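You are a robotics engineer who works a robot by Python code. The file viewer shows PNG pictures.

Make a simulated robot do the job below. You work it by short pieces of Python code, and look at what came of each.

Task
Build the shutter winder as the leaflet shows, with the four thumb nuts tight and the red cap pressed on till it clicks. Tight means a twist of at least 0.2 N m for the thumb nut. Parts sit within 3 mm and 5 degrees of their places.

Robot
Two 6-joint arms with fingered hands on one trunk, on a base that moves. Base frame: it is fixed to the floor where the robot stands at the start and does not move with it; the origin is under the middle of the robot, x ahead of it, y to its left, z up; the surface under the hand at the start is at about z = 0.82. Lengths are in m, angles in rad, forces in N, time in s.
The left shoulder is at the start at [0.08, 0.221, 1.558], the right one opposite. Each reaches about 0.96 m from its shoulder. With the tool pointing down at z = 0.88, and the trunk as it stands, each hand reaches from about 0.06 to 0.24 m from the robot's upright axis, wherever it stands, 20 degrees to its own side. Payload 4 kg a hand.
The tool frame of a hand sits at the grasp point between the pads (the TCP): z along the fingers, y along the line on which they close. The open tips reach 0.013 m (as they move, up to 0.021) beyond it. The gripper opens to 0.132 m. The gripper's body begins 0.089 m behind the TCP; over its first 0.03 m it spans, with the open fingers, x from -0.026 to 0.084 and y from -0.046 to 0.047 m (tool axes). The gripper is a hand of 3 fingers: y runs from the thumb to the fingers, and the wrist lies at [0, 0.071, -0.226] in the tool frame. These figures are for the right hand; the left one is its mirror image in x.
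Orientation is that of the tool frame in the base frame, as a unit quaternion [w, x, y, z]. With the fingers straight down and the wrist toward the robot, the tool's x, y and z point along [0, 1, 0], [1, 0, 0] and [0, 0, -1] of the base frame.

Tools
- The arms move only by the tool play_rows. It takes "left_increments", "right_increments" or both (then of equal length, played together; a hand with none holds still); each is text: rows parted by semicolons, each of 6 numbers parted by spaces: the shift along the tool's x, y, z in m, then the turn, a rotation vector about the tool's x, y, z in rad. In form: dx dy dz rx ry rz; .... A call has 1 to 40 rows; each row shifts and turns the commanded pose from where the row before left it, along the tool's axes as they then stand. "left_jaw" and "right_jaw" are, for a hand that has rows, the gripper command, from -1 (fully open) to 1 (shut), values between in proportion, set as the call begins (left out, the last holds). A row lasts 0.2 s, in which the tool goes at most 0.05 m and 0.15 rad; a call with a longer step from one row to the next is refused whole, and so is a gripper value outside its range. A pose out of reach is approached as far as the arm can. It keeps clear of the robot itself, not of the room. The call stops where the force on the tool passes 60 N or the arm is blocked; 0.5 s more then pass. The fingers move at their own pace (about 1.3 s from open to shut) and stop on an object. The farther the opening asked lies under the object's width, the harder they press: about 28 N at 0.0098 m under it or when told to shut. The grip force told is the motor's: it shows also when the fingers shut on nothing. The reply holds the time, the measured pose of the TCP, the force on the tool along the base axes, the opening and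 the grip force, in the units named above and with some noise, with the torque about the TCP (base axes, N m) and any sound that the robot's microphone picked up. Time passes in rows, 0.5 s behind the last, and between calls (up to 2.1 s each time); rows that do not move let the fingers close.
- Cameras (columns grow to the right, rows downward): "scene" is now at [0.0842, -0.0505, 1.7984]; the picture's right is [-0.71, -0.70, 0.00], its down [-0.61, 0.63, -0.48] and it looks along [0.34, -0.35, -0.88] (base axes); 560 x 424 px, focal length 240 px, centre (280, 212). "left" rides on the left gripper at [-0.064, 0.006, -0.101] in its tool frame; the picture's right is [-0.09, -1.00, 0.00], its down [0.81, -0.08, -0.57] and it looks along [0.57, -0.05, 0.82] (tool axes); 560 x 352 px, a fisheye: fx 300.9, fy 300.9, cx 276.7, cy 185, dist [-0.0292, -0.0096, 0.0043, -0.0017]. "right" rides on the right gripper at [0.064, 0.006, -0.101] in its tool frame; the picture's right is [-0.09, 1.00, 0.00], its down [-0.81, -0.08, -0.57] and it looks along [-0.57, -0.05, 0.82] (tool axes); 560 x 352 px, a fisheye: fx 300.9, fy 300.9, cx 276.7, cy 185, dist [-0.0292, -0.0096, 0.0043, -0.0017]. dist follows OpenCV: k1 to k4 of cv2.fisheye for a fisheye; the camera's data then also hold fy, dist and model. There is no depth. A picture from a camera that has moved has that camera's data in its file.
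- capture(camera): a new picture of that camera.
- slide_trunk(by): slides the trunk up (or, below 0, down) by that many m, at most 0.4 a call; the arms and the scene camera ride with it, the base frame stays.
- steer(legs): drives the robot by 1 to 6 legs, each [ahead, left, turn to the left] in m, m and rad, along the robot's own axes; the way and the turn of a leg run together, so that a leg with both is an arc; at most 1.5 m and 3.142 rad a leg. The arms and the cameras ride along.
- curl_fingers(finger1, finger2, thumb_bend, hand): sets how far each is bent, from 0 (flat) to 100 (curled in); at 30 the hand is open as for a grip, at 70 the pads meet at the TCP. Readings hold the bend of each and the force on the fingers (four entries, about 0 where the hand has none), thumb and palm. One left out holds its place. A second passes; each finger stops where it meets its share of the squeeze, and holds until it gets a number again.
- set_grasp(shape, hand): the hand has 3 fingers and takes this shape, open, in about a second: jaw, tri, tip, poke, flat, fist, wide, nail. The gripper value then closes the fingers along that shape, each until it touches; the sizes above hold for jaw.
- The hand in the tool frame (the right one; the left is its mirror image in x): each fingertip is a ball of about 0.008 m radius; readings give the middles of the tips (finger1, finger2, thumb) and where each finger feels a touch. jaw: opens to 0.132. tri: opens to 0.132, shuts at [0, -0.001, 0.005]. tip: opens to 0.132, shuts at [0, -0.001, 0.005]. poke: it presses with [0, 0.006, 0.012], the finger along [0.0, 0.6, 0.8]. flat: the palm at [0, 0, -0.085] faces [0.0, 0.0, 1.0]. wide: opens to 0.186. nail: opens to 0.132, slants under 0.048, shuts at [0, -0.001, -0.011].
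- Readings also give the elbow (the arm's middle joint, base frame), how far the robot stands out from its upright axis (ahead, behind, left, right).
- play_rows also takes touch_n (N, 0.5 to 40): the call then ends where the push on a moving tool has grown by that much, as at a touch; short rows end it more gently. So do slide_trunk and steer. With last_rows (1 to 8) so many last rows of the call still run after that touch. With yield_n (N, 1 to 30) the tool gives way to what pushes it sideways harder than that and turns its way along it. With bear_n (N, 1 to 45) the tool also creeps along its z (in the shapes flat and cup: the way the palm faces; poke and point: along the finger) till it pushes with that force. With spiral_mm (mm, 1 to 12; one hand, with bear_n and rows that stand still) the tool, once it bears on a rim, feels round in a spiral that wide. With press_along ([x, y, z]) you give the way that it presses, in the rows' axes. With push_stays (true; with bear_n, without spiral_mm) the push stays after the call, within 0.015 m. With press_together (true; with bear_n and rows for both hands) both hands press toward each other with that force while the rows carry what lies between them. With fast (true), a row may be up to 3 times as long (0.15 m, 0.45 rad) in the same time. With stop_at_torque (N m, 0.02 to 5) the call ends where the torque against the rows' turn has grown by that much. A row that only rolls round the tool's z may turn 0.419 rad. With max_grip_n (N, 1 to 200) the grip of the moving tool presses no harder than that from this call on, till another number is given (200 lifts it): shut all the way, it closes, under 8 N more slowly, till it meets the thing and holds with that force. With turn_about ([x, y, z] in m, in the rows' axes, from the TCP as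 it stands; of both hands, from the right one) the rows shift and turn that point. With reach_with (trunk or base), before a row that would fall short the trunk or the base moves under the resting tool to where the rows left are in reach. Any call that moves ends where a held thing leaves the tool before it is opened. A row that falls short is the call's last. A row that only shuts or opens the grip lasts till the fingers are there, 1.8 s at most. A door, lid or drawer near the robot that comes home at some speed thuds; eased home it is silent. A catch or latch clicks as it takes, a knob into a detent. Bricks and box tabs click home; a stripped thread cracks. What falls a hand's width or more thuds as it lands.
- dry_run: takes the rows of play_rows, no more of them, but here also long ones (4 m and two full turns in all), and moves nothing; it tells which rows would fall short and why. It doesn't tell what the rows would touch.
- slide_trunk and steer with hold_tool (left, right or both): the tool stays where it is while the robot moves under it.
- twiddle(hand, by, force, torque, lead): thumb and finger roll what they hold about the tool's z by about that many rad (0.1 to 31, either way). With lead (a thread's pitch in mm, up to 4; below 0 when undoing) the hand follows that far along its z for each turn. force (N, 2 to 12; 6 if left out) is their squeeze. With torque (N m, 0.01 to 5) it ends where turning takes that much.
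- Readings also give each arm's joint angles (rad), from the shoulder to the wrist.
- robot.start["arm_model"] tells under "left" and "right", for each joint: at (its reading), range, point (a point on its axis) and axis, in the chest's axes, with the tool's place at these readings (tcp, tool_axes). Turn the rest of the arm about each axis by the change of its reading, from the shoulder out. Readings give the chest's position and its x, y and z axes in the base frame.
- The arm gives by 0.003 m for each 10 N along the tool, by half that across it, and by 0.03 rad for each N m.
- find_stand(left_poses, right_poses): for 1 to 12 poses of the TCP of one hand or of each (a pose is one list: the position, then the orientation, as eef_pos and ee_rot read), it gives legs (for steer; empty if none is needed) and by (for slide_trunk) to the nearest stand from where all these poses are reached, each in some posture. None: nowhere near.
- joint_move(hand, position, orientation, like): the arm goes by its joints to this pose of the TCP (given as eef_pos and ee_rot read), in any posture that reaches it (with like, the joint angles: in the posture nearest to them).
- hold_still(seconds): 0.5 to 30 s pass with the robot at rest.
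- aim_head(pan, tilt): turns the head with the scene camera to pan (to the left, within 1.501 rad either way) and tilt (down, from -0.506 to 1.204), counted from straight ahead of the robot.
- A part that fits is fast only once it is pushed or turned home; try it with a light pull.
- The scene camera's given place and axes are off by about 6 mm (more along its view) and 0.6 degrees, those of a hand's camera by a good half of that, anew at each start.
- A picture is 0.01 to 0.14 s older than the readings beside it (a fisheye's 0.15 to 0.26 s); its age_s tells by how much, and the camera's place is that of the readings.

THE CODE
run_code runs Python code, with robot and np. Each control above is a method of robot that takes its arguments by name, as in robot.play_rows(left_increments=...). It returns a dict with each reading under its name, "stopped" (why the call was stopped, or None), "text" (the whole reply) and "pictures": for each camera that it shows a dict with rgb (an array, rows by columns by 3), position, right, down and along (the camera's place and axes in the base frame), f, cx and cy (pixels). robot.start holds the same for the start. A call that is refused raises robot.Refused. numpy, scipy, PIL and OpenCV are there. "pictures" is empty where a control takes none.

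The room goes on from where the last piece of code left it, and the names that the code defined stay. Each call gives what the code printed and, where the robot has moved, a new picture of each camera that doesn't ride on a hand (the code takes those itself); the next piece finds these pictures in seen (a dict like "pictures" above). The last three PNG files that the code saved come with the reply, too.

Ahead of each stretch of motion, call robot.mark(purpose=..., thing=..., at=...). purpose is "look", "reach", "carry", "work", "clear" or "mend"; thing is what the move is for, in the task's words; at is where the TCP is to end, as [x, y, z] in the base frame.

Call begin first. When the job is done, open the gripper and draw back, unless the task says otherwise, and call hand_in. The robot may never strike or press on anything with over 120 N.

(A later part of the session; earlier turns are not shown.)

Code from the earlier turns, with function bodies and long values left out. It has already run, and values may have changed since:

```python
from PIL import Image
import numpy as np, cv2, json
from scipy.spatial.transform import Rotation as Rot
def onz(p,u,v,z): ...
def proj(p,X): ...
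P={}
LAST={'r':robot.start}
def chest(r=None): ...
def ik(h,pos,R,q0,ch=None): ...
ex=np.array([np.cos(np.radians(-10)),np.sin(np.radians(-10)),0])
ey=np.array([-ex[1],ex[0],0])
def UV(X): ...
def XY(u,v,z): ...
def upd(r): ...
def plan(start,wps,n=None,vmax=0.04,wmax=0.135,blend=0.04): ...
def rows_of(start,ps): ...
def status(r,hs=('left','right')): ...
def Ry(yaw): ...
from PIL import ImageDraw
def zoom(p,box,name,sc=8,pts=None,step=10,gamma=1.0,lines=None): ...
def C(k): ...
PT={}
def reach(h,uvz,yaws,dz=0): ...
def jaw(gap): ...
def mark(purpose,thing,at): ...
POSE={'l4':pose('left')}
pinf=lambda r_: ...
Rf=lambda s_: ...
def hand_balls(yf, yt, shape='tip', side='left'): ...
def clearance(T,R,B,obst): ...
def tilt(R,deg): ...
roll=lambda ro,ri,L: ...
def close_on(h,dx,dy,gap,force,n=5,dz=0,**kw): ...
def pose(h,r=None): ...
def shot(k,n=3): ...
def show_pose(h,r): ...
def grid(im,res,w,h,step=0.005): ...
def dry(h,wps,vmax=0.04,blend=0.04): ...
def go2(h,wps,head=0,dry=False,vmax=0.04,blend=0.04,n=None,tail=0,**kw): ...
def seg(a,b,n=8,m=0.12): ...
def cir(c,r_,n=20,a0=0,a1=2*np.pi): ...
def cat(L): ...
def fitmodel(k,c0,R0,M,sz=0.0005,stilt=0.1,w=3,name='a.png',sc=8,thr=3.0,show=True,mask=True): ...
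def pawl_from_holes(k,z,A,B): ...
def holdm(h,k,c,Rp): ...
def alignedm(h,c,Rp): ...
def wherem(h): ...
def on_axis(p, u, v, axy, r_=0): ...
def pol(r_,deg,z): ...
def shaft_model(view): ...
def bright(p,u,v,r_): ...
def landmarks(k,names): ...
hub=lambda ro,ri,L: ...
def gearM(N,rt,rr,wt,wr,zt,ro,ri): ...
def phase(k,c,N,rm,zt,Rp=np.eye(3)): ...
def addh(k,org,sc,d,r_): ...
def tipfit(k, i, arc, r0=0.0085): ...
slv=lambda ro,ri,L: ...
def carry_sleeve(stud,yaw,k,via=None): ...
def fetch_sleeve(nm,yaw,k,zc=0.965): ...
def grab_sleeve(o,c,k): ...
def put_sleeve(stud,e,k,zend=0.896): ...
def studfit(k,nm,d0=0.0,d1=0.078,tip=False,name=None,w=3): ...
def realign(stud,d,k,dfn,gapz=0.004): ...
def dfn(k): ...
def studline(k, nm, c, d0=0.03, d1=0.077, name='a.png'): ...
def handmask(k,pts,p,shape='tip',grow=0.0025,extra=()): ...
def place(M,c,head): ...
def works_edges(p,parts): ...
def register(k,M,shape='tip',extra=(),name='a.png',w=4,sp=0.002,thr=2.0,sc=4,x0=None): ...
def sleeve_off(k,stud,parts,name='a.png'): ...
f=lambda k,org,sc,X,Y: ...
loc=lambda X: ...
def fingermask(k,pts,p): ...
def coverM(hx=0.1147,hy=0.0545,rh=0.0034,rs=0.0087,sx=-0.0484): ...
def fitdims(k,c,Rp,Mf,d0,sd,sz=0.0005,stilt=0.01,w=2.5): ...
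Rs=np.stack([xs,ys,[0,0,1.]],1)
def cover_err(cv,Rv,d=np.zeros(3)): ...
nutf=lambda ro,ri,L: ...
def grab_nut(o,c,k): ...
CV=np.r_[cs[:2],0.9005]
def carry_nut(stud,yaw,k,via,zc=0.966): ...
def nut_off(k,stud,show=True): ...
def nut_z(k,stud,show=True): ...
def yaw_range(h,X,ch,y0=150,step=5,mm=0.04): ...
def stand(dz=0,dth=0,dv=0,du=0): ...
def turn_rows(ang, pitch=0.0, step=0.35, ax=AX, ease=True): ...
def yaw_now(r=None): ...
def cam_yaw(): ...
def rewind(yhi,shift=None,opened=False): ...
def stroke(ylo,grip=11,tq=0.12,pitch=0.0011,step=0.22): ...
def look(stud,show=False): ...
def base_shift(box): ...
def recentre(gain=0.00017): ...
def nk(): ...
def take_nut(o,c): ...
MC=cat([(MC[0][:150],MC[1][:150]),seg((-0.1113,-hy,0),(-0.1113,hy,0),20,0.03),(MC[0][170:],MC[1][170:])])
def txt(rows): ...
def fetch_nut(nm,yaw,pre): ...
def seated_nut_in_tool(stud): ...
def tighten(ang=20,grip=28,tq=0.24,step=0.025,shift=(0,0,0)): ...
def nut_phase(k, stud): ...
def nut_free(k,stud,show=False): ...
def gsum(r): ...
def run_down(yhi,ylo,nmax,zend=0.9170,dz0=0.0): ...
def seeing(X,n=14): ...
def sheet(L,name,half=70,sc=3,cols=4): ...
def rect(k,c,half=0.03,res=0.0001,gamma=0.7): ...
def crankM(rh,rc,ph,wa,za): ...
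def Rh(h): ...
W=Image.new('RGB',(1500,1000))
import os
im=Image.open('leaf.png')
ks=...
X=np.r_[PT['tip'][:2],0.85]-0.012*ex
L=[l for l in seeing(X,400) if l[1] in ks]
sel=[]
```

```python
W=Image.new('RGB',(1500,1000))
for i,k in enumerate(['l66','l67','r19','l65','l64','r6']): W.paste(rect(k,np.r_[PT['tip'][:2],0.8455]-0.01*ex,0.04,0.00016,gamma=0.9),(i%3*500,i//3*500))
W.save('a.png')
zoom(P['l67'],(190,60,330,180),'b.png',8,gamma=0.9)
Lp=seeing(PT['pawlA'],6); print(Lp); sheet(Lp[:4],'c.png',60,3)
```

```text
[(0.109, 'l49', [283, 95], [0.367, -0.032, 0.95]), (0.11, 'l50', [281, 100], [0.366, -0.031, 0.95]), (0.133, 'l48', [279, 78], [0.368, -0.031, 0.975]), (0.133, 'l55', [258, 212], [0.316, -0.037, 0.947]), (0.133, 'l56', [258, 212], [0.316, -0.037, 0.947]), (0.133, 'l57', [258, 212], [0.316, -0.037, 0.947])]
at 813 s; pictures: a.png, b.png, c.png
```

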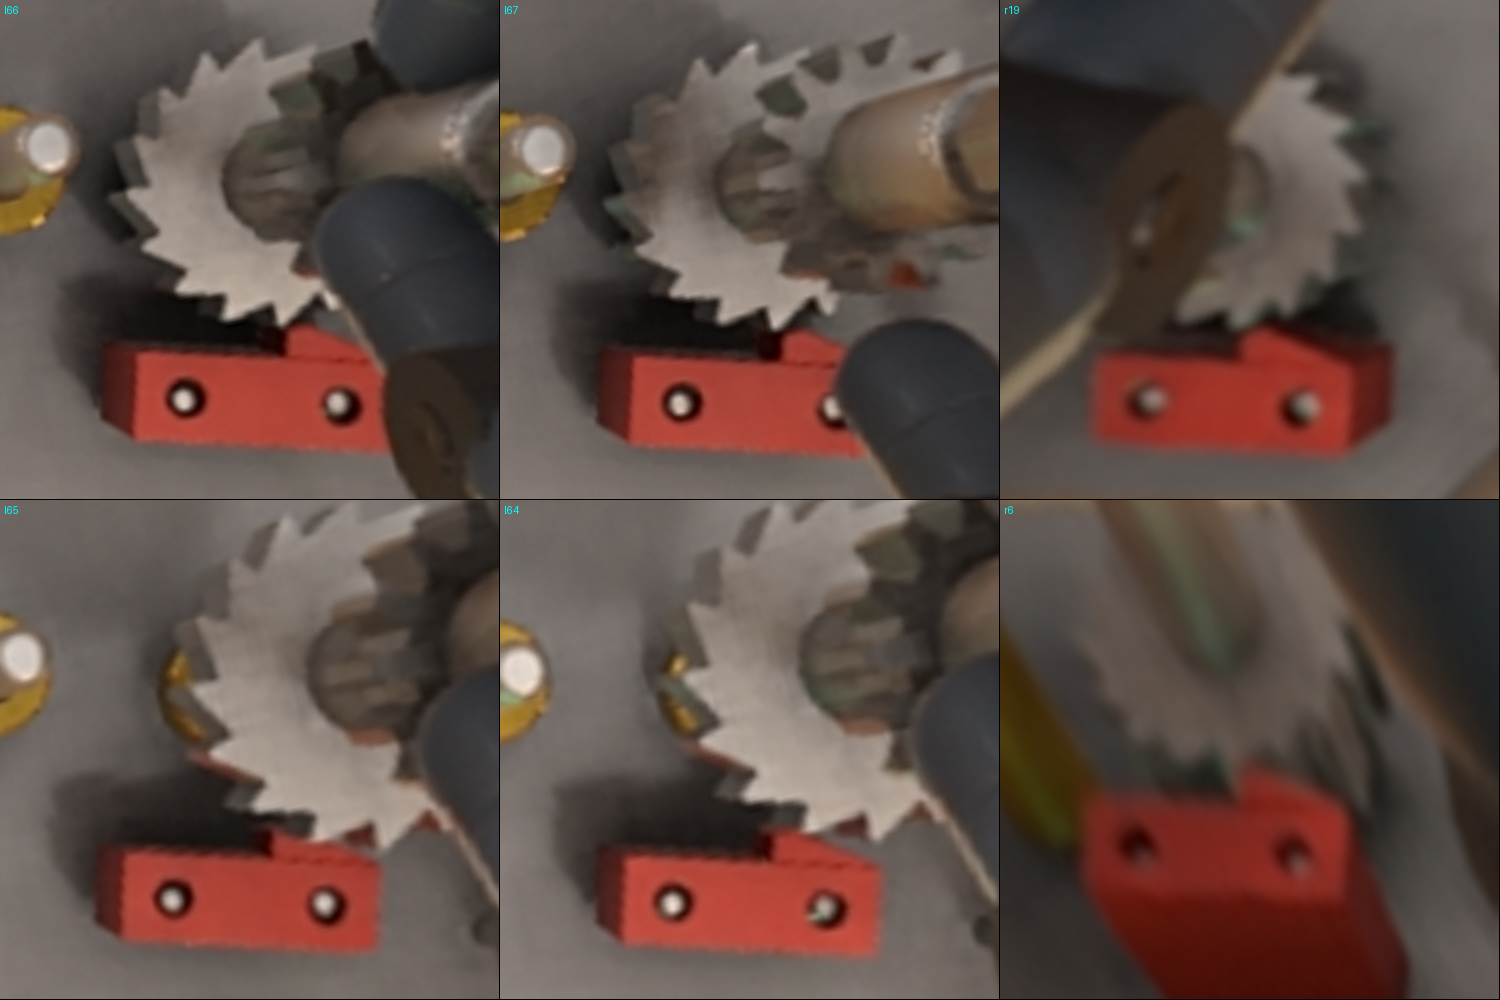

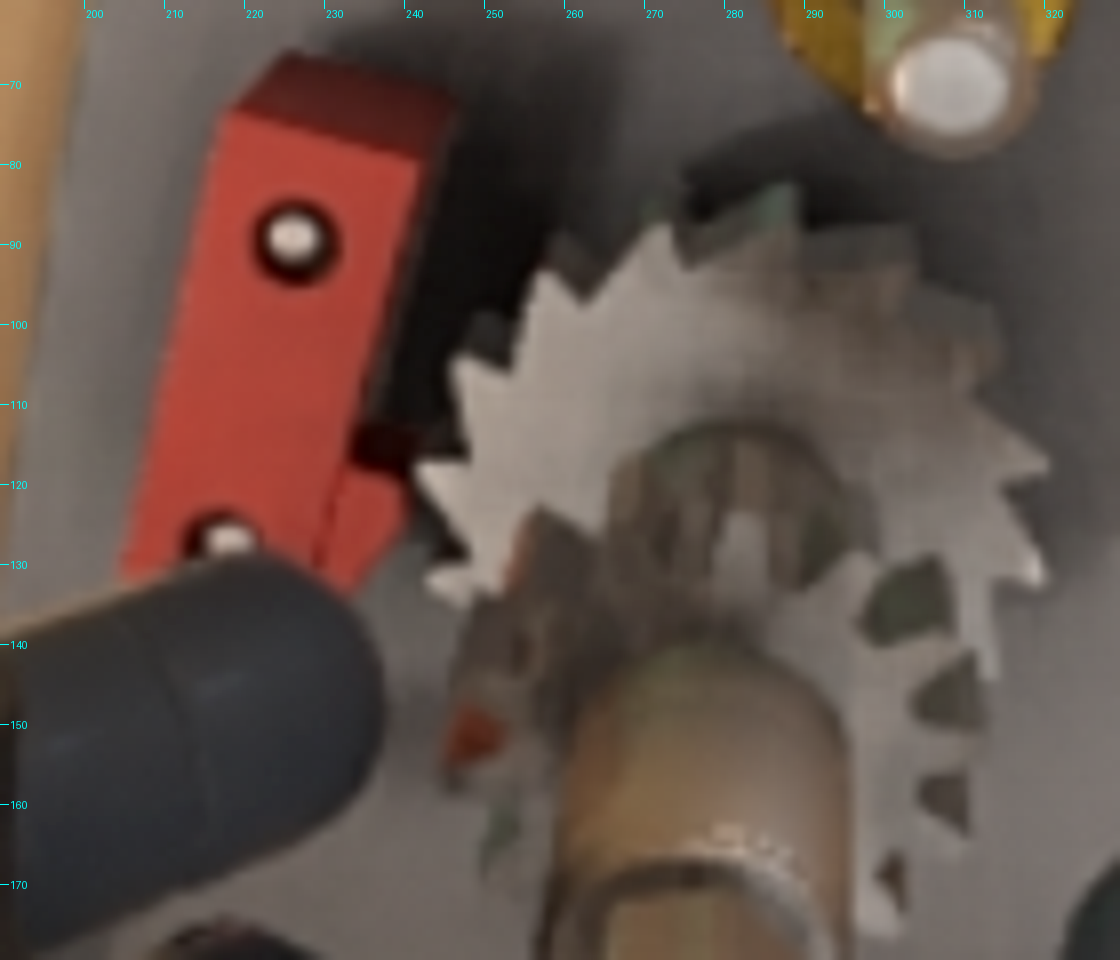

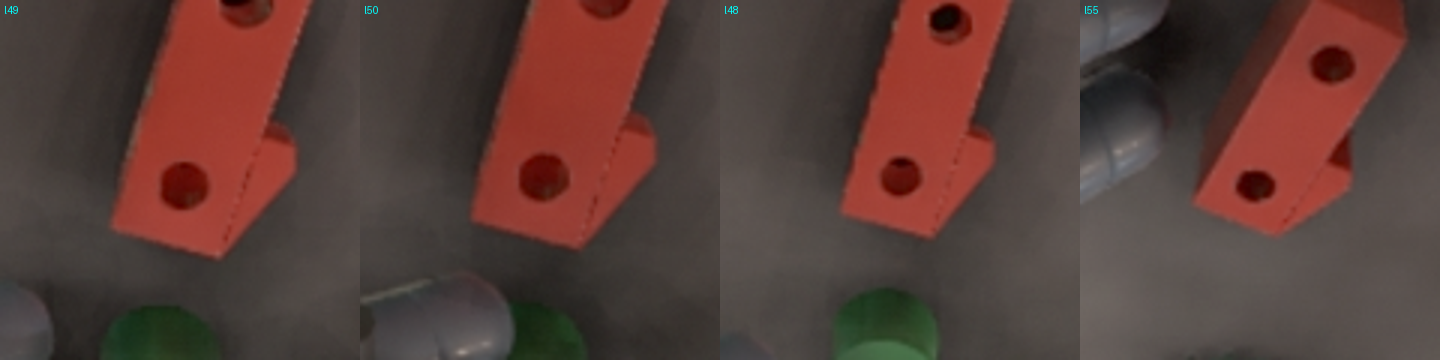

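```python
def crankM(rh,rc,ph,wa,za):
    L=[cir((0,0,0),rh,24,0.9,2*np.pi-0.9)]
    for j in range(6):
        a,b=np.pi/6+ph*30+j*np.pi/3,np.pi/6+ph*30+(j+1)*np.pi/3; L.append(seg((rc*np.cos(a),rc*np.sin(a),0),(rc*np.cos(b),rc*np.sin(b),0),4,0.25))
    L+=[seg((0.016,wa,za),(0.045,wa,za),12,0),seg((0.016,-wa,za),(0.045,-wa,za),12,0)]
    return cat(L)
d0=[0.012,0.0059,0.0,0.0085,-0.0005]
offs={'r108':(-0.001,-0.003),'r109':(0,-0.0037),'r28':(-0.0015,-0.0017),'r29':(-0.0012,-0.0005),'r30':(0.0002,-0.0035)}
CF={}
for k,(du,dv) in offs.items():
    c,R=fitmodel(k,PT['crank']+du*ex+dv*ey,Rh(-92.6),crankM(*d0),sz=0.0005,stilt=0.005,w=3,name={'r108':'a.png','r29':'b.png'}.get(k,'c.png'),sc=7,thr=2.0,mask=False); CF[k]=(c,R)
    fitdims(k,c,R,crankM,d0,np.array([1e-3,1e-3,3e-3,1e-3,3e-4]))
for X in [np.r_[PT['crank'][:2],0.85],np.r_[PT['crank'][:2],0.90],np.r_[PT['tip'][:2],0.93],np.r_[PT['tip'][:2],0.965],np.r_[PT['cap'][:2],0.845]]:
    print(UV(X),yaw_range('right',X,chest(),2))
```

```text
fit [ 0.4558 -0.7992  0.8493] heading -93.4 up [-0.  0.] n 66 res 0.12
[11.92  5.74  0.26  8.5  -0.5 ] [ 0.   0.  -0.   0.1  0.2  0. ] 0.08
fit [ 0.4567 -0.8     0.8493] heading -93.4 up [-0.  0.] n 65 res 0.16
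[11.92  5.72 -0.05  8.49 -0.51] [ 0.  0. -0. -0.  0.  0.] 0.15
fit [ 0.4551 -0.7974  0.8495] heading -93.4 up [-0.001  0.   ] n 71 res 0.26
[12.03  5.65  0.12  8.8  -0.54] [ 0.  -0.   0.  -0.6 -0.  -4.6] 0.13
fit [ 0.4555 -0.7963  0.8495] heading -93.6 up [-0.  0.] n 72 res 0.3
[11.96  5.6   0.04  8.75 -0.54] [ 0.  -0.   0.  -0.4 -0.1 -2.8] 0.12
fit [ 0.457  -0.7994  0.8495] heading -92.9 up [-0.001  0.   ] n 66 res 0.21
[12.2   5.67  0.11  8.91 -0.52] [ -0.   -0.2   0.   -0.6   0.  -11.4] 0.1
[ 0.4569 -0.7959  0.85  ] None
[ 0.4569 -0.7959  0.9   ] None
[ 0.8272 -0.58    0.93  ] None
[ 0.8272 -0.58    0.965 ] [2, 2]
[ 0.6311 -0.6154  0.845 ] None
at 813 s; pictures: a.png, b.png, c.png
```

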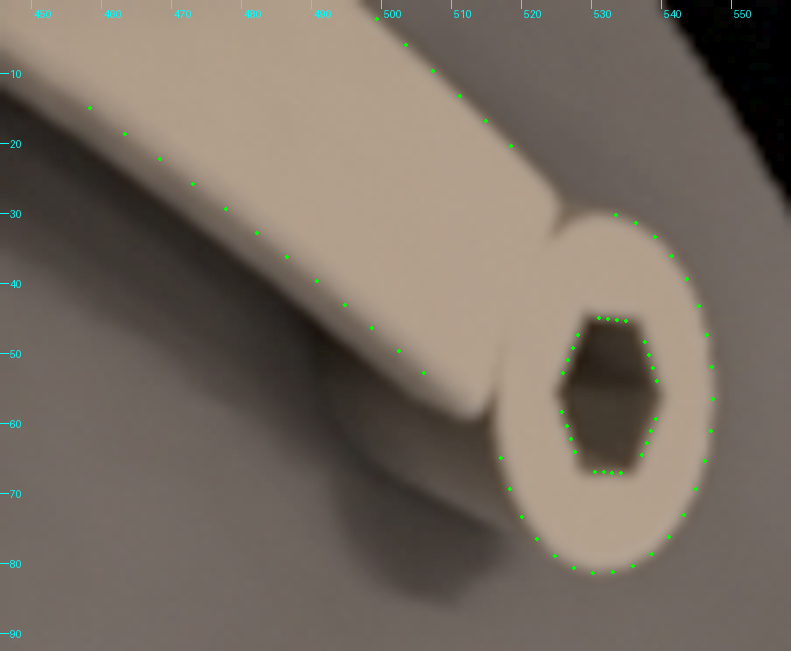

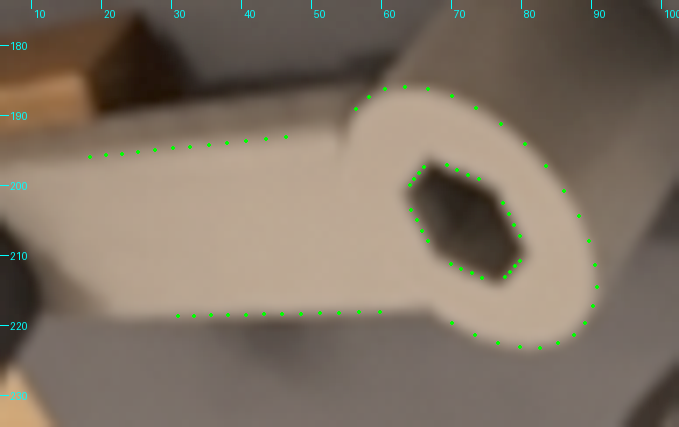

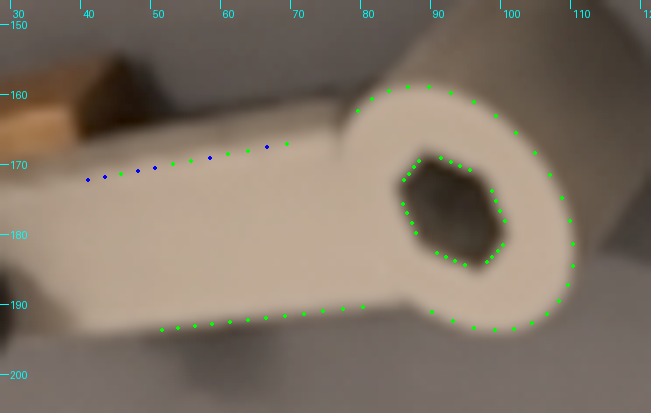

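```python
PT['crank']=XY(0.456,-0.798,0.8495)
print(robot.start['arm_model']['right']['range'])
for X in [np.r_[PT['crank'][:2],0.85],np.r_[PT['crank'][:2],0.90],np.r_[PT['tip'][:2],0.93],np.r_[PT['tip'][:2],0.965],np.r_[PT['cap'][:2],0.845]]:
    print(UV(X),yaw_range('right',X,chest(),y0=120,step=2), reach('right',UV(X),[130,140,145,150,155,160,170]))
# hub height from its foot's outline
for k in ['r28','r29','r30']:
    c,R=CF[k]; p=C(k); v=p['position']-c; a0=np.arctan2(R[:,1]@v,R[:,0]@v)
    Mf=lambda H: cat([crankM(*d0),cir((0,0,-H),0.012,14,a0-1.1,a0+1.1)])
    fitdims(k,c,R,Mf,[0.021],np.array([0.005]),w=4)
k='r29'; c,R=CF[k]; im=zoom(P[k],(0,140,130,240),None,9,gamma=0.7); d=ImageDraw.Draw(im)
for H,col in [(0.018,(255,0,0)),(0.022,(0,255,0))]:
    for q in proj(C(k),c+cir((0,0,-H),0.012,60)[0]@R.T): x,y=(q-[0,140]+0.5)*9; d.ellipse([x-1.5,y-1.5,x+1.5,y+1.5],fill=col)
for q in proj(C(k),c+seg((0.015,0.009,-0.0065),(0.05,0.009,-0.0065),20)[0]@R.T): x,y=(q-[0,140]+0.5)*9; d.ellipse([x-1.5,y-1.5,x+1.5,y+1.5],fill=(255,255,0))
for q in proj(C(k),c+seg((0.015,-0.009,-0.0065),(0.05,-0.009,-0.0065),20)[0]@R.T): x,y=(q-[0,140]+0.5)*9; d.ellipse([x-1.5,y-1.5,x+1.5,y+1.5],fill=(255,255,0))
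im.save('a.png')
```

```text
[[-1.8675, 1.8675], [-1.15192, 2.16421], [0.0, 0.0], [0.03491, 2.56563], [-2.86234, 2.86234], [-2.00713, 2.00713], [-3.00197, 3.00197]]
[ 0.456 -0.798  0.85 ] [120, 120] 130:0.40(el2.16 j7 -2.6) 140:0.14(el2.17 j7 -2.9) 145:0.00(el2.17 j7 -3.0) 150: --  155:0.00(el2.17 j7 3.0) 160:0.14(el2.17 j7 2.9) 170:0.40(el2.16 j7 2.6)
[ 0.456 -0.798  0.9  ] [120, 120] 130:0.26(el2.30 j7 -2.7) 140:0.11(el2.31 j7 -2.9) 145: --  150: --  155: --  160:0.11(el2.31 j7 2.9) 170:0.27(el2.30 j7 2.7)
[ 0.8272 -0.58    0.93  ] [58, 178] 130:0.57(el1.21 j7 -2.0) 140:0.65(el1.26 j7 -2.2) 145:0.69(el1.29 j7 -2.3) 150:0.62(el1.31 j7 -2.4) 155:0.53(el1.33 j7 -2.5) 160:0.43(el1.34 j7 -2.6) 170:0.23(el1.37 j7 -2.8)
[ 0.8272 -0.58    0.965 ] [78, 178] 130:0.49(el1.29 j7 -2.1) 140:0.57(el1.34 j7 -2.3) 145:0.61(el1.36 j7 -2.3) 150:0.57(el1.38 j7 -2.4) 155:0.49(el1.40 j7 -2.5) 160:0.40(el1.42 j7 -2.6) 170:0.21(el1.44 j7 -2.8)
[ 0.6311 -0.6154  0.845 ] [82, 178] 130:0.56(el1.76 j7 -2.0) 140:0.67(el1.79 j7 -2.2) 145:0.72(el1.81 j7 -2.2) 150:0.67(el1.82 j7 -2.3) 155:0.57(el1.83 j7 -2.4) 160:0.47(el1.84 j7 -2.5) 170:0.26(el1.85 j7 -2.7)
[19.35] [-0.   0.   0.1 -1.8 -2.8 -5.4] 0.26
[19.21] [ 0.  -0.  -0.  -0.5 -2.4 -3.1] 0.26
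[19.9] [ -0.1   0.3   0.3  -3.8  -6.1 -13.7] 0.26
at 813 s; pictures: a.png
```

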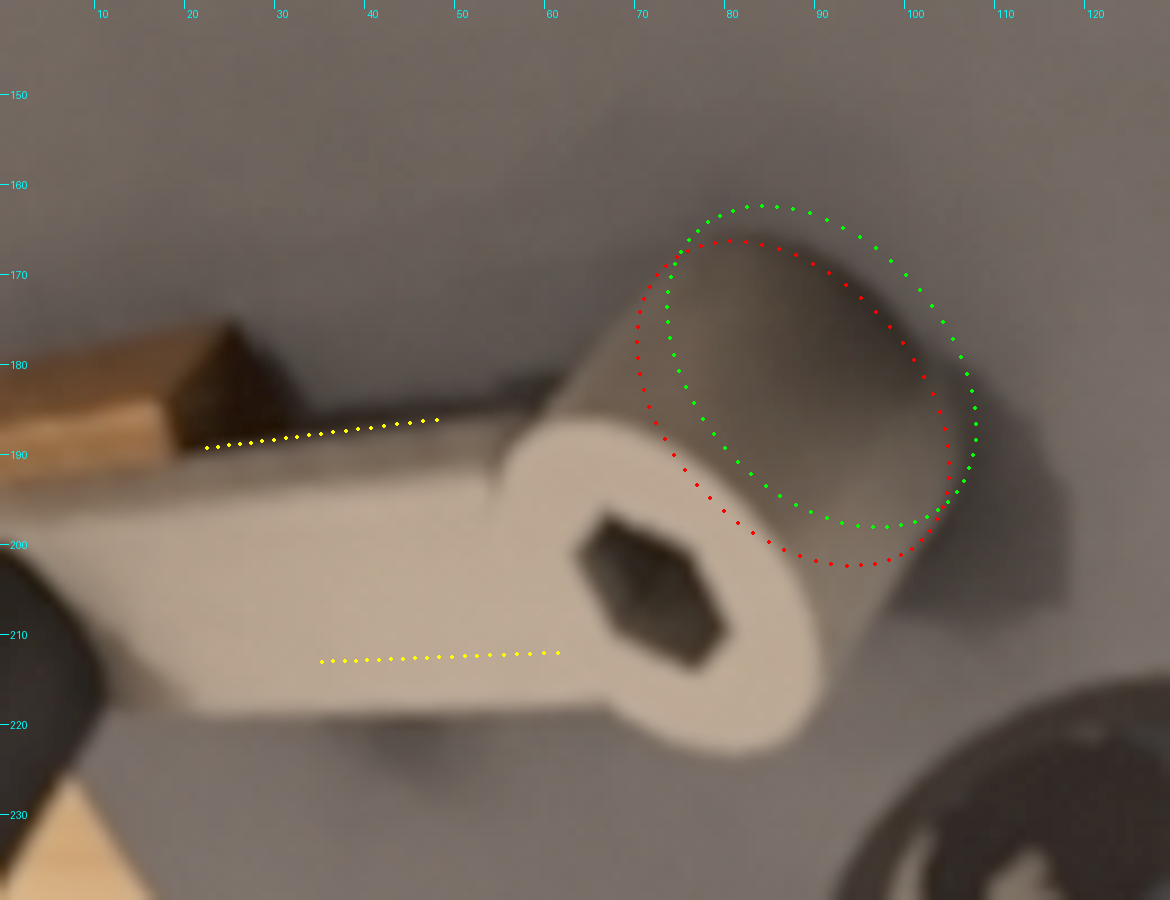

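```python
Rk=Ry(140.5); Tk=np.r_[PT['crank'][:2],0.8545]-Rk@np.array([0,0.002,0])
T,R=pose('right')
wps=[(np.r_[T[:2],0.945],R),(XY(0.66,-0.74,0.945),Ry(132)),(np.r_[Tk[:2],0.905],Ry(138)),(Tk,Rk)]
go2('right',wps,dry=True,blend=0.025)
ps=plan((T,R),wps,None,0.04,0.135,0.025); print(robot.dry_run(right_increments=txt(rows_of((T,R),ps)))['text'][:600])
```

```text
15 maxerr 0.0000 minmargin 0.12(end 0.12) elbow zmin 1.049 qend [ 0.46 -0.49  0.    2.18 -0.15 -1.01 -2.88] right hand would fall short: row 13, 14, 15 (row 13: the arm would meet the robot's body; short by 0.038 m and 0.017 rad; the last pose is in reach with the trunk moved by 0.15 m; with reach_with the robot looks for a place from which the rows are in reach)
right hand would fall short: row 13, 14, 15 (row 13: the arm would meet the robot's body; short by 0.038 m and 0.017 rad; the last pose is in reach with the trunk moved by 0.15 m; with reach_with the robot looks for a place from which the rows are in reach)
right fingertips at the last pose, as now bent (base frame): [[0.293, -0.862, 0.851], [0.309, -0.844, 0.85], [0.321, -0.876, 0.853]]
at 813 s; pictures: scene
```

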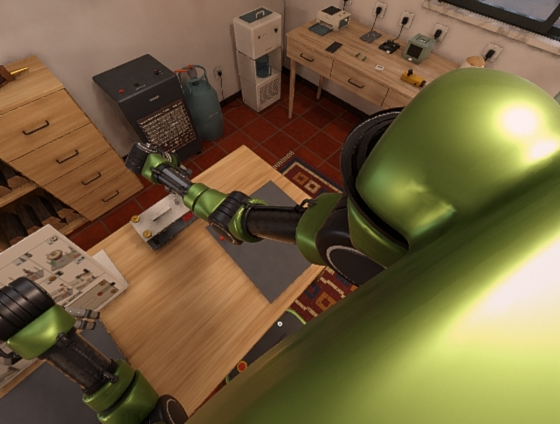

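```python
c0,Rc0=chest(); bx,by,bh=LAST['r']['robot x, y, heading']; B0=np.array([bx,by,0]); print(UV(B0),np.degrees(bh-np.arctan2(ex[1],ex[0])))
def moved_chest(a,l,th,dz):
    Rz=Rot.from_euler('z',th).as_matrix(); Rb=Rot.from_euler('z',bh).as_matrix()
    return B0+Rb@np.array([a,l,dz])+Rz@(c0-B0),Rz@Rc0
qn=np.array(LAST['r']['right_joint angles'])
def q_at(X,yaw,ch,q0):
    q,e,m=ik('right',X,Ry(yaw),q0,ch); return q,e,m
qc=np.array([0.46,-0.3,0,2.1,-0.15,-1.0,-2.7])
def test(a,l,th,dz,yp=141):
    ch=moved_chest(a,l,th,dz); out=[]
    for X,yaw,q0 in [(np.r_[PT['crank'][:2],0.847],yp,qc),(np.r_[PT['crank'][:2],0.89],yp,qc),(np.r_[PT['tip'][:2],0.96],yp+32,qn),(np.r_[PT['tip'][:2],0.927],yp+32,qn),(np.r_[PT['tip'][:2],0.927],yp+2,qn)]:
        q,e,m=q_at(X,yaw,ch,q0); out.append('e%.0f m%.2f j2 %.2f el %.2f|'%(e*1000,m,q[1],q[3]))
    print((a,l,th,dz),' '.join(out))
for a,l,th,dz in [(0,0,0,0),(0,0,0,0.05),(0,0,0,0.1),(0,0,0,0.15),(0,0,-0.1,0),(0,0,-0.2,0),(0,-0.04,0,0),(0,-0.06,0,0),(0,-0.08,0,0),(-0.04,0,0,0),(-0.03,-0.05,0,0)]: test(a,l,th,dz)
for yp in (110,120,130): test(0,0,0,0,yp)
```

```text
[ 0.1469 -0.4598  0.    ] -0.313240312354818
(0, 0, 0, 0) e0 m0.11 j2 -0.50 el 2.16| e0 m0.09 j2 -0.49 el 2.28| e0 m0.16 j2 0.47 el 1.44| e0 m0.18 j2 0.46 el 1.37| e0 m0.68 j2 0.51 el 1.27|
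(0, 0, 0, 0.05) e0 m0.15 j2 -0.49 el 2.01| e0 m0.12 j2 -0.50 el 2.14| e0 m0.19 j2 0.45 el 1.33| e0 m0.21 j2 0.45 el 1.24| e0 m0.80 j2 0.51 el 1.13|
(0, 0, 0, 0.1) e0 m0.19 j2 -0.46 el 1.84| e0 m0.15 j2 -0.49 el 1.99| e0 m0.22 j2 0.45 el 1.18| e0 m0.25 j2 0.46 el 1.07| e0 m0.92 j2 0.53 el 0.95|
(0, 0, 0, 0.15) e0 m0.24 j2 -0.41 el 1.66| e0 m0.19 j2 -0.45 el 1.82| e0 m0.27 j2 0.47 el 1.00| e0 m0.32 j2 0.51 el 0.84| e0 m0.65 j2 0.60 el 0.68|
(0, 0, -0.1, 0) e0 m0.19 j2 -0.46 el 2.13| e0 m0.16 j2 -0.45 el 2.25| e0 m0.17 j2 0.53 el 1.34| e0 m0.19 j2 0.52 el 1.27| e0 m0.72 j2 0.58 el 1.16|
(0, 0, -0.2, 0) e0 m0.25 j2 -0.40 el 2.10| e0 m0.22 j2 -0.39 el 2.22| e0 m0.18 j2 0.60 el 1.23| e0 m0.20 j2 0.59 el 1.15| e0 m0.76 j2 0.66 el 1.03|
(0, -0.04, 0, 0) e0 m0.35 j2 -0.54 el 2.19| e0 m0.26 j2 -0.54 el 2.31| e0 m0.23 j2 0.50 el 1.40| e0 m0.25 j2 0.48 el 1.33| e0 m0.66 j2 0.55 el 1.22|
(0, -0.06, 0, 0) e0 m0.37 j2 -0.55 el 2.19| e0 m0.25 j2 -0.55 el 2.32| e0 m0.27 j2 0.51 el 1.38| e0 m0.29 j2 0.50 el 1.30| e0 m0.66 j2 0.57 el 1.19|
(0, -0.08, 0, 0) e0 m0.37 j2 -0.56 el 2.20| e0 m0.25 j2 -0.56 el 2.32| e0 m0.30 j2 0.53 el 1.35| e0 m0.33 j2 0.51 el 1.28| e0 m0.65 j2 0.59 el 1.15|
(-0.04, 0, 0, 0) e0 m0.19 j2 -0.40 el 2.10| e0 m0.16 j2 -0.39 el 2.21| e0 m0.16 j2 0.59 el 1.25| e0 m0.18 j2 0.58 el 1.17| e0 m0.76 j2 0.64 el 1.06|
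(-0.03, -0.05, 0, 0) e0 m0.42 j2 -0.46 el 2.14| e0 m0.30 j2 -0.46 el 2.26| e0 m0.25 j2 0.59 el 1.25| e0 m0.27 j2 0.58 el 1.17| e0 m0.72 j2 0.65 el 1.04|
(0, 0, 0, 0) e0 m0.44 j2 -0.44 el 2.13| e0 m0.32 j2 -0.43 el 2.25| e0 m0.60 j2 0.53 el 1.34| e0 m0.67 j2 0.52 el 1.27| e0 m0.41 j2 0.63 el 1.09|
(0, 0, 0, 0) e0 m0.42 j2 -0.47 el 2.14| e0 m0.30 j2 -0.46 el 2.26| e0 m0.55 j2 0.51 el 1.38| e0 m0.58 j2 0.49 el 1.31| e0 m0.50 j2 0.59 el 1.15|
(0, 0, 0, 0) e0 m0.40 j2 -0.49 el 2.15| e0 m0.29 j2 -0.48 el 2.27| e0 m0.37 j2 0.49 el 1.41| e0 m0.40 j2 0.47 el 1.34| e0 m0.59 j2 0.55 el 1.21|
at 813 s; pictures: none, as the robot has not moved
```

```python
test(-0.06,0,0,0,142); test(-0.06,-0.01,0,0,142)
T,R=pose('right'); mark('clear','thumb nut',T+[0,0,0.04])
r=upd(robot.play_rows(right_increments=txt([np.zeros(6)]),right_jaw=jaw(0.044))); print(r['right_finger forces'],r['right_finger_gap'])
assert max(r['right_finger forces'])<2
T,R=pose('right')
r=go2('right',[(np.r_[T[:2],0.956],R)],vmax=0.02)
k=nk(); shot(k); zoom(P[k],(0,0,560,352),'a.png',2,gamma=0.8)
mark('reach','crank',np.r_[PT['crank'][:2],0.847])
r=upd(robot.steer(legs=[[-0.06,0,0]])); print(r['stopped'],r['robot x, y, heading']); status(r,('right','left'))
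Rk=Ry(142); Tk=np.r_[PT['crank'][:2],0.8545]-Rk@np.array([0,0.002,0])
T,R=pose('right')
wps=[(XY(0.64,-0.73,0.945),Ry(130)),(np.r_[Tk[:2],0.900],Ry(140)),(Tk,Rk)]
go2('right',wps,dry=True,blend=0.025)
```

```text
(-0.06, 0, 0, 0) e0 m0.20 j2 -0.35 el 2.06| e0 m0.17 j2 -0.33 el 2.18| e0 m0.14 j2 0.65 el 1.14| e0 m0.16 j2 0.64 el 1.06| e0 m0.78 j2 0.71 el 0.93|
(-0.06, -0.01, 0, 0) e0 m0.24 j2 -0.36 el 2.07| e0 m0.21 j2 -0.34 el 2.18| e0 m0.16 j2 0.65 el 1.13| e0 m0.18 j2 0.65 el 1.05| e0 m0.80 j2 0.72 el 0.92|
[0.1, 0.0, 0.0, 0.1, 0.0, 0.0] 0.0434
t 815.6 stopped None
right uvz [ 0.865  -0.628   0.9564] yaw 118.2 tilt [-0.01   0.003] F [-0.6, -0.3, 0.3] T [0.01, 0.02, 0.0] gap 0.0434 gf 0.1
  err mm [ 0.8 -0.1  0.4] maxerr 0.0000 minmargin 0.51(end 0.51) elbow zmin 1.163 qend [-0.17  0.7   0.    1.04 -0.64 -1.49 -1.93]
None [0.0086, -0.4668, -0.182]
t 817.5 stopped None
right uvz [ 0.8074 -0.6283  0.9572] yaw 118.1 tilt [-0.009  0.001] F [0.3, -0.5, 0.1] T [0.0, 0.0, -0.01] gap 0.0434 gf 0.1
left uvz [ 0.571  -0.1979  1.0207] yaw -137.7 tilt [-0.008 -0.006] F [-0.3, -0.6, -0.3] T [0.01, -0.03, -0.01] gap 0.0709 gf 0.1
13 maxerr 0.0000 minmargin 0.19(end 0.19) elbow zmin 1.049 qend [ 0.36 -0.35  0.    2.08 -0.2  -1.07 -2.81] every row is in reach
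at 818 s; pictures: scene, a.png
```

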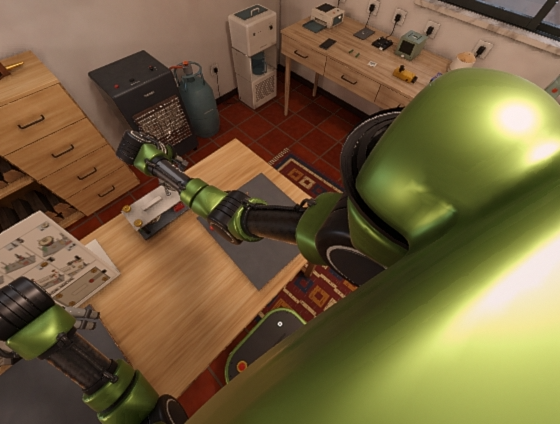

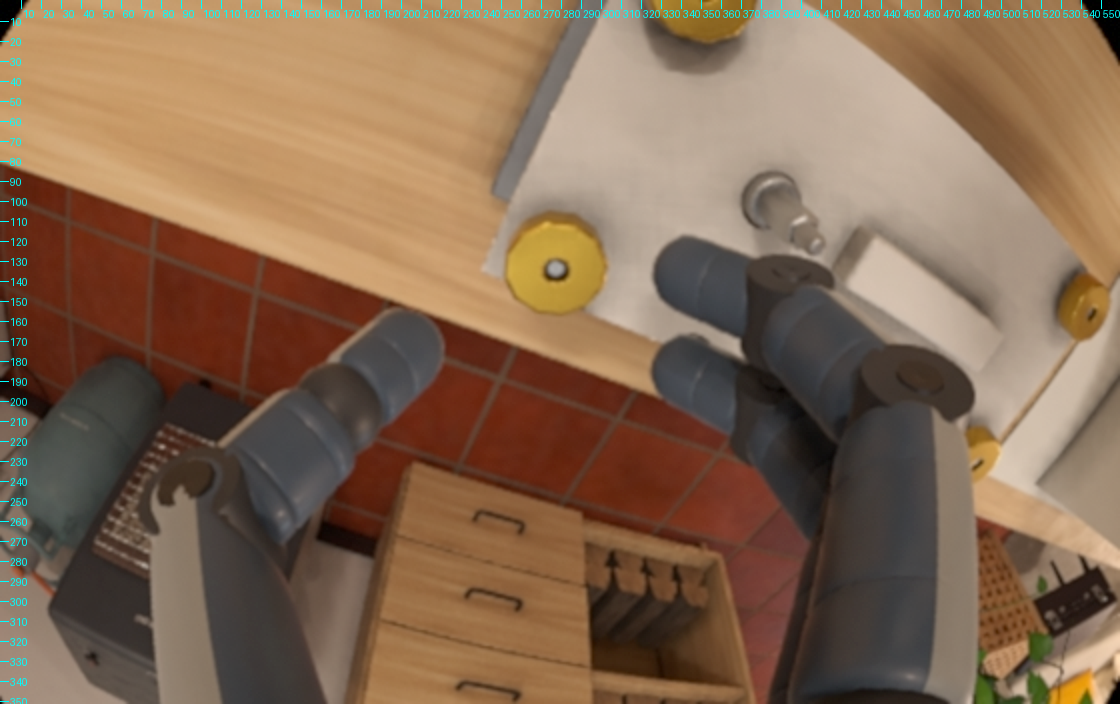

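```python
k=nk(); shot(k); M=(CV+MC[0]@Rs.T,MC[1]@Rs.T); M=(M[0][:210],M[1][:210])
NUTS=[(PT[n_+'_t']-[0,0,0.004],0.015) for n_ in ('sNL','sFL','sNR','sFR')]
x=register(k,M,extra=NUTS,name='c.png',sc=3,w=6,sp=0.004)
assert np.linalg.norm(x)<0.006
r=go2('right',wps,blend=0.025,tail=3)
k=nk(); shot(k); zoom(P[k],(0,0,560,352),'a.png',2,gamma=0.8)
d0=[0.012,0.0057,0.0,0.0087,-0.0005]; MK=crankM(*d0)
print(proj(C(k),PT['crank']))
```

```text
r133 camera shift [-0.5 -1.7 -1.9] sd [0.07 0.1  0.14] n 102 res 0.19
t 820.8 stopped None
right uvz [ 0.4562 -0.8007  0.8551] yaw 141.9 tilt [ 0.002 -0.003] F [-0.4, 0.0, -0.3] T [-0.02, 0.0, 0.0] gap 0.0434 gf 0.1
  err mm [-1.4 -1.4  0.6] maxerr 0.0000 minmargin 0.19(end 0.19) elbow zmin 1.049 qend [ 0.36 -0.35  0.    2.08 -0.2  -1.07 -2.81]
[[275.8787 170.3612]]
at 821 s; pictures: scene, c.png, a.png
```

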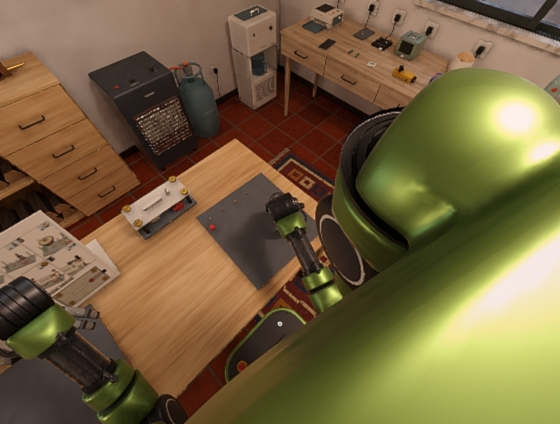

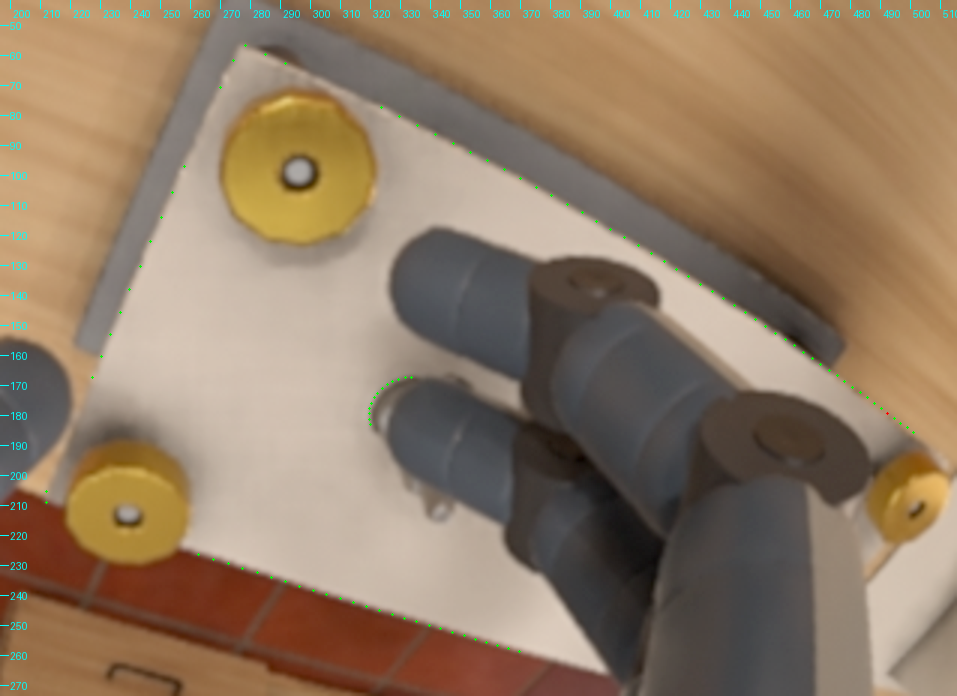

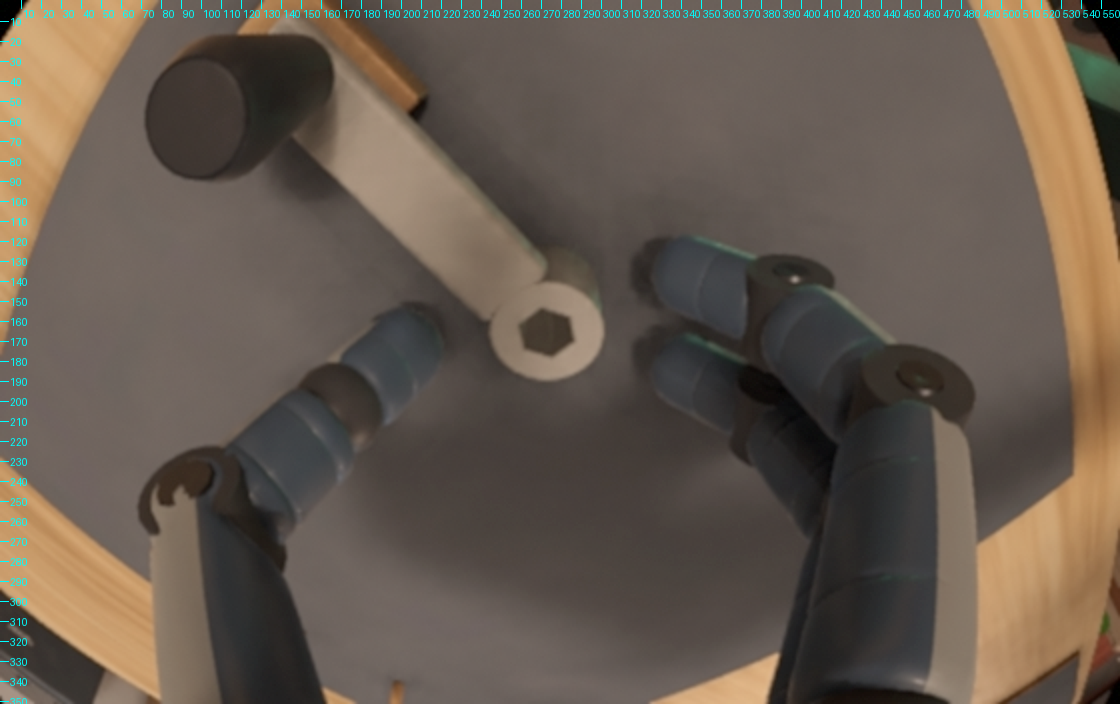

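```python
KC=k
c0=onz(C(k),273.3,166,0.8485)
def crankM(rh,rc,ph,wa,za,L1=0.055):
    L=[cir((0,0,0),rh,24,0.9,2*np.pi-0.9)]
    for j in range(6):
        a,b=np.pi/6+ph*30+j*np.pi/3,np.pi/6+ph*30+(j+1)*np.pi/3; L.append(seg((rc*np.cos(a),rc*np.sin(a),0),(rc*np.cos(b),rc*np.sin(b),0),4,0.25))
    L+=[seg((0.016,wa,za),(L1,wa,za),14,0),seg((0.016,-wa,za),(L1,-wa,za),14,0)]
    return cat(L)
MK=crankM(*d0)
for z in (0.8495,0.8475):
    c,R=fitmodel(k,onz(C(k),273.3,166,z),Rh(-93.4),MK,sz=0.0001,stilt=0.003,w=3,name='a.png',sc=6,thr=2.0)
    fitdims(k,c,R,crankM,d0,np.array([1e-3,1e-3,3e-3,1e-3,3e-4]),sz=0.0001,stilt=0.003)
    T,Rt=POSE[k]; print('in tool',Rt.T@(c-T)*1000)
    for kk in ('r108','r109','r28','r29'):
        c2,R2=fitmodel(kk,onz(C(kk),*proj(C(kk),CF[kk][0])[0],z),Rh(-93.4),crankM(*d0,L1=0.045),sz=0.0001,stilt=0.003,show=False,thr=2.0,mask=False); fitdims(kk,c2,R2,lambda *a:crankM(*a,L1=0.045),d0,np.array([1e-3,1e-3,3e-3,1e-3,3e-4]),sz=0.0001,stilt=0.003)
for z in (0.875,0.88,0.885): print(z,UV(onz(C(k),98.5,58.5,z)))
```

```text
fit [ 0.4555 -0.8005  0.8495] heading -93.5 up [ 0. -0.] n 72 res 0.33
[11.84  5.93  0.13  8.49 -0.51] [ 0.   0.1 -0.   0.   0.   5. ] 0.11
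in tool [0.2492 0.6538 5.5998]
fit [ 0.4558 -0.7994  0.8495] heading -93.7 up [-0.  0.] n 68 res 0.15
[11.9   5.72  0.25  8.5  -0.5 ] [ 0.   0.  -0.   0.   0.   5.1] 0.09
fit [ 0.4568 -0.8002  0.8495] heading -93.7 up [-0.  0.] n 67 res 0.16
[11.9   5.71 -0.05  8.49 -0.51] [ 0.   0.  -0.   0.  -0.   5.2] 0.14
fit [ 0.4551 -0.7974  0.8495] heading -93.6 up [-0.  0.] n 75 res 0.13
[12.03  5.64  0.11  8.81 -0.55] [-0.  -0.   0.  -0.1  0.   0.2] 0.12
fit [ 0.4555 -0.7963  0.8495] heading -93.8 up [-0. -0.] n 76 res 0.15
[11.96  5.59  0.04  8.76 -0.54] [ 0.  -0.  -0.  -0.  -0.   0.6] 0.13
fit [ 0.4564 -0.7994  0.8475] heading -93.3 up [-0. -0.] n 74 res 0.26
[12.06  6.04  0.12  8.63 -0.52] [-0.  -0.1  0.   0.  -0.   1.3] 0.11
in tool [-1.1423  0.6503  7.5964]
fit [ 0.4553 -0.7971  0.8475] heading -93.5 up [ 0. -0.] n 69 res 0.11
[12.14  5.83  0.25  8.67 -0.5 ] [-0.  -0.   0.   0.   0.   1.3] 0.09
fit [ 0.4562 -0.7978  0.8475] heading -93.5 up [ 0. -0.] n 68 res 0.11
[12.14  5.82 -0.05  8.66 -0.51] [-0.1 -0.   0.   0.   0.   2. ] 0.15
fit [ 0.4564 -0.7996  0.8475] heading -93.6 up [-0.  0.] n 75 res 0.3
[12.26  5.75  0.12  8.99 -0.56] [-0.1 -0.1  0.  -0.1 -0.  -0.6] 0.13
fit [ 0.4568 -0.7986  0.8475] heading -93.8 up [-0.  0.] n 76 res 0.26
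[12.19  5.7   0.04  8.93 -0.54] [-0.  -0.1  0.  -0.  -0.   0. ] 0.13
0.875 [ 0.4561 -0.8754  0.875 ]
0.88 [ 0.4533 -0.8736  0.88  ]
0.885 [ 0.4504 -0.8718  0.885 ]
at 821 s; pictures: a.png
```

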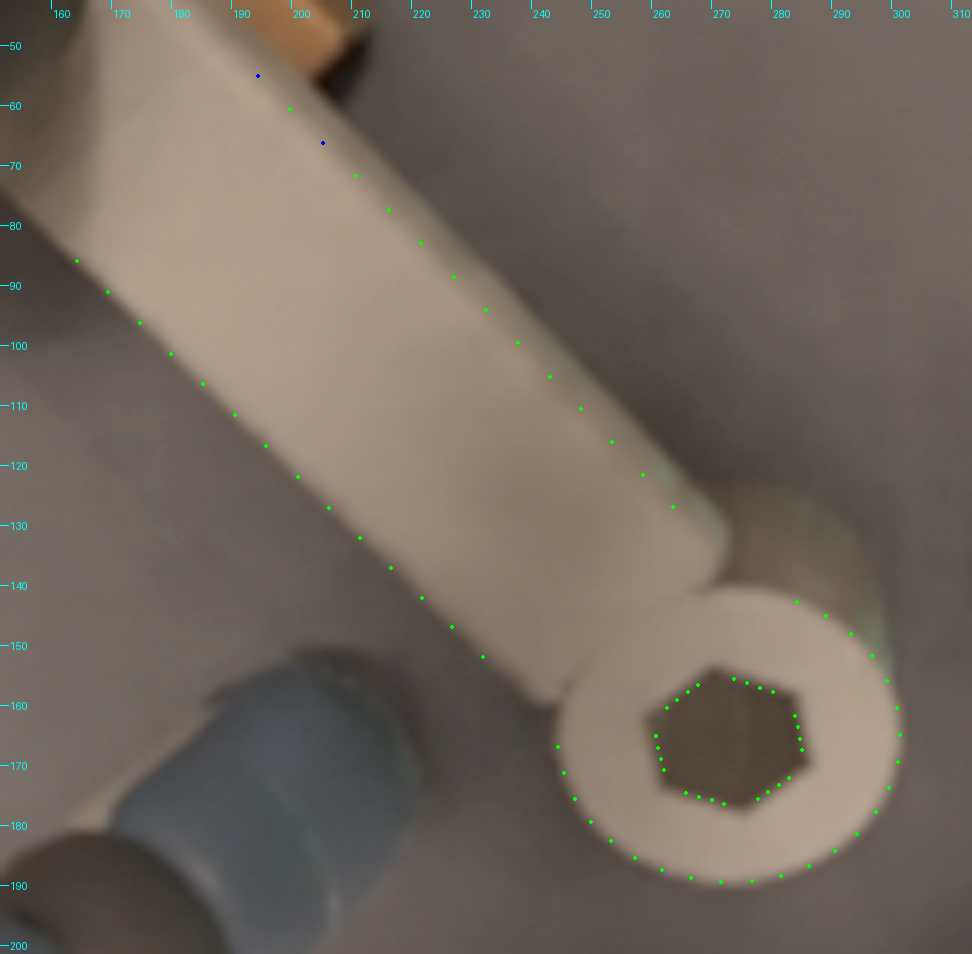

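```python
d0=[0.012,0.00595,0.0,0.0086,-0.0005]; MK=crankM(*d0)
c,R=fitmodel(k,onz(C(k),273.3,166,0.848),Rh(-93.4),MK,sz=0.0001,stilt=0.003,w=3,show=False,thr=2.0)
T,Rt=POSE[k]; o=Rt.T@(c-T); print(o*1000)
rows=[np.array([o[0]+0.0006,o[1]-0.0024,0.003,0,0,0]),np.array([0,0,o[2]+0.0008-0.003,0,0,0]),np.zeros(6)]
r=upd(robot.play_rows(right_increments=txt(rows),touch_n=3)); status(r,('right',))
r=close_on('right',0,0,0.009,16,n=4); print('sum',gsum(r))
k=nk(); shot(k); c,R=fitmodel(k,c,R,MK,sz=0.0005,stilt=0.03,w=5,name='b.png',sc=6,thr=2.0); holdm('right',k,c,R); zoom(P[k],(0,0,560,352),'a.png',2,gamma=0.8)
```

```text
fit [ 0.4562 -0.7997  0.848 ] heading -93.2 up [-0. -0.] n 73 res 0.11
[-0.7487  0.6401  7.0964]
t 822.5 stopped None
right uvz [ 0.4577 -0.7995  0.8474] yaw 141.9 tilt [ 0.002 -0.003] F [-0.2, -1.0, -0.7] T [0.0, -0.03, 0.0] gap 0.0434 gf 0.0
t 824.2 stopped None
right uvz [ 0.4577 -0.7998  0.8472] yaw 141.9 tilt [ 0.002 -0.003] F [-0.1, 0.1, 0.4] T [-0.01, 0.0, 0.02] gap 0.0186 gf 14.5
[[0.0116, 0.0161, 0.005], [-0.0119, 0.0163, 0.0042], [0.0003, -0.0156, 0.0027]] [[0.0066, 0.0134, 0.0051], [-0.0077, 0.014, 0.0041], [0.002, -0.0091, 0.0032]] [6.6, 6.6, 0.0, 0.0, 11.7, 0.1]
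sum 31.799999999999994
fit [ 0.4563 -0.7973  0.8481] heading -93.2 up [-0.007 -0.004] n 42 res 0.44
in hand [-0.001   0.0026 -0.0009] [ -0.1  -0.4 -35. ]
at 824 s; pictures: scene, b.png, a.png
```

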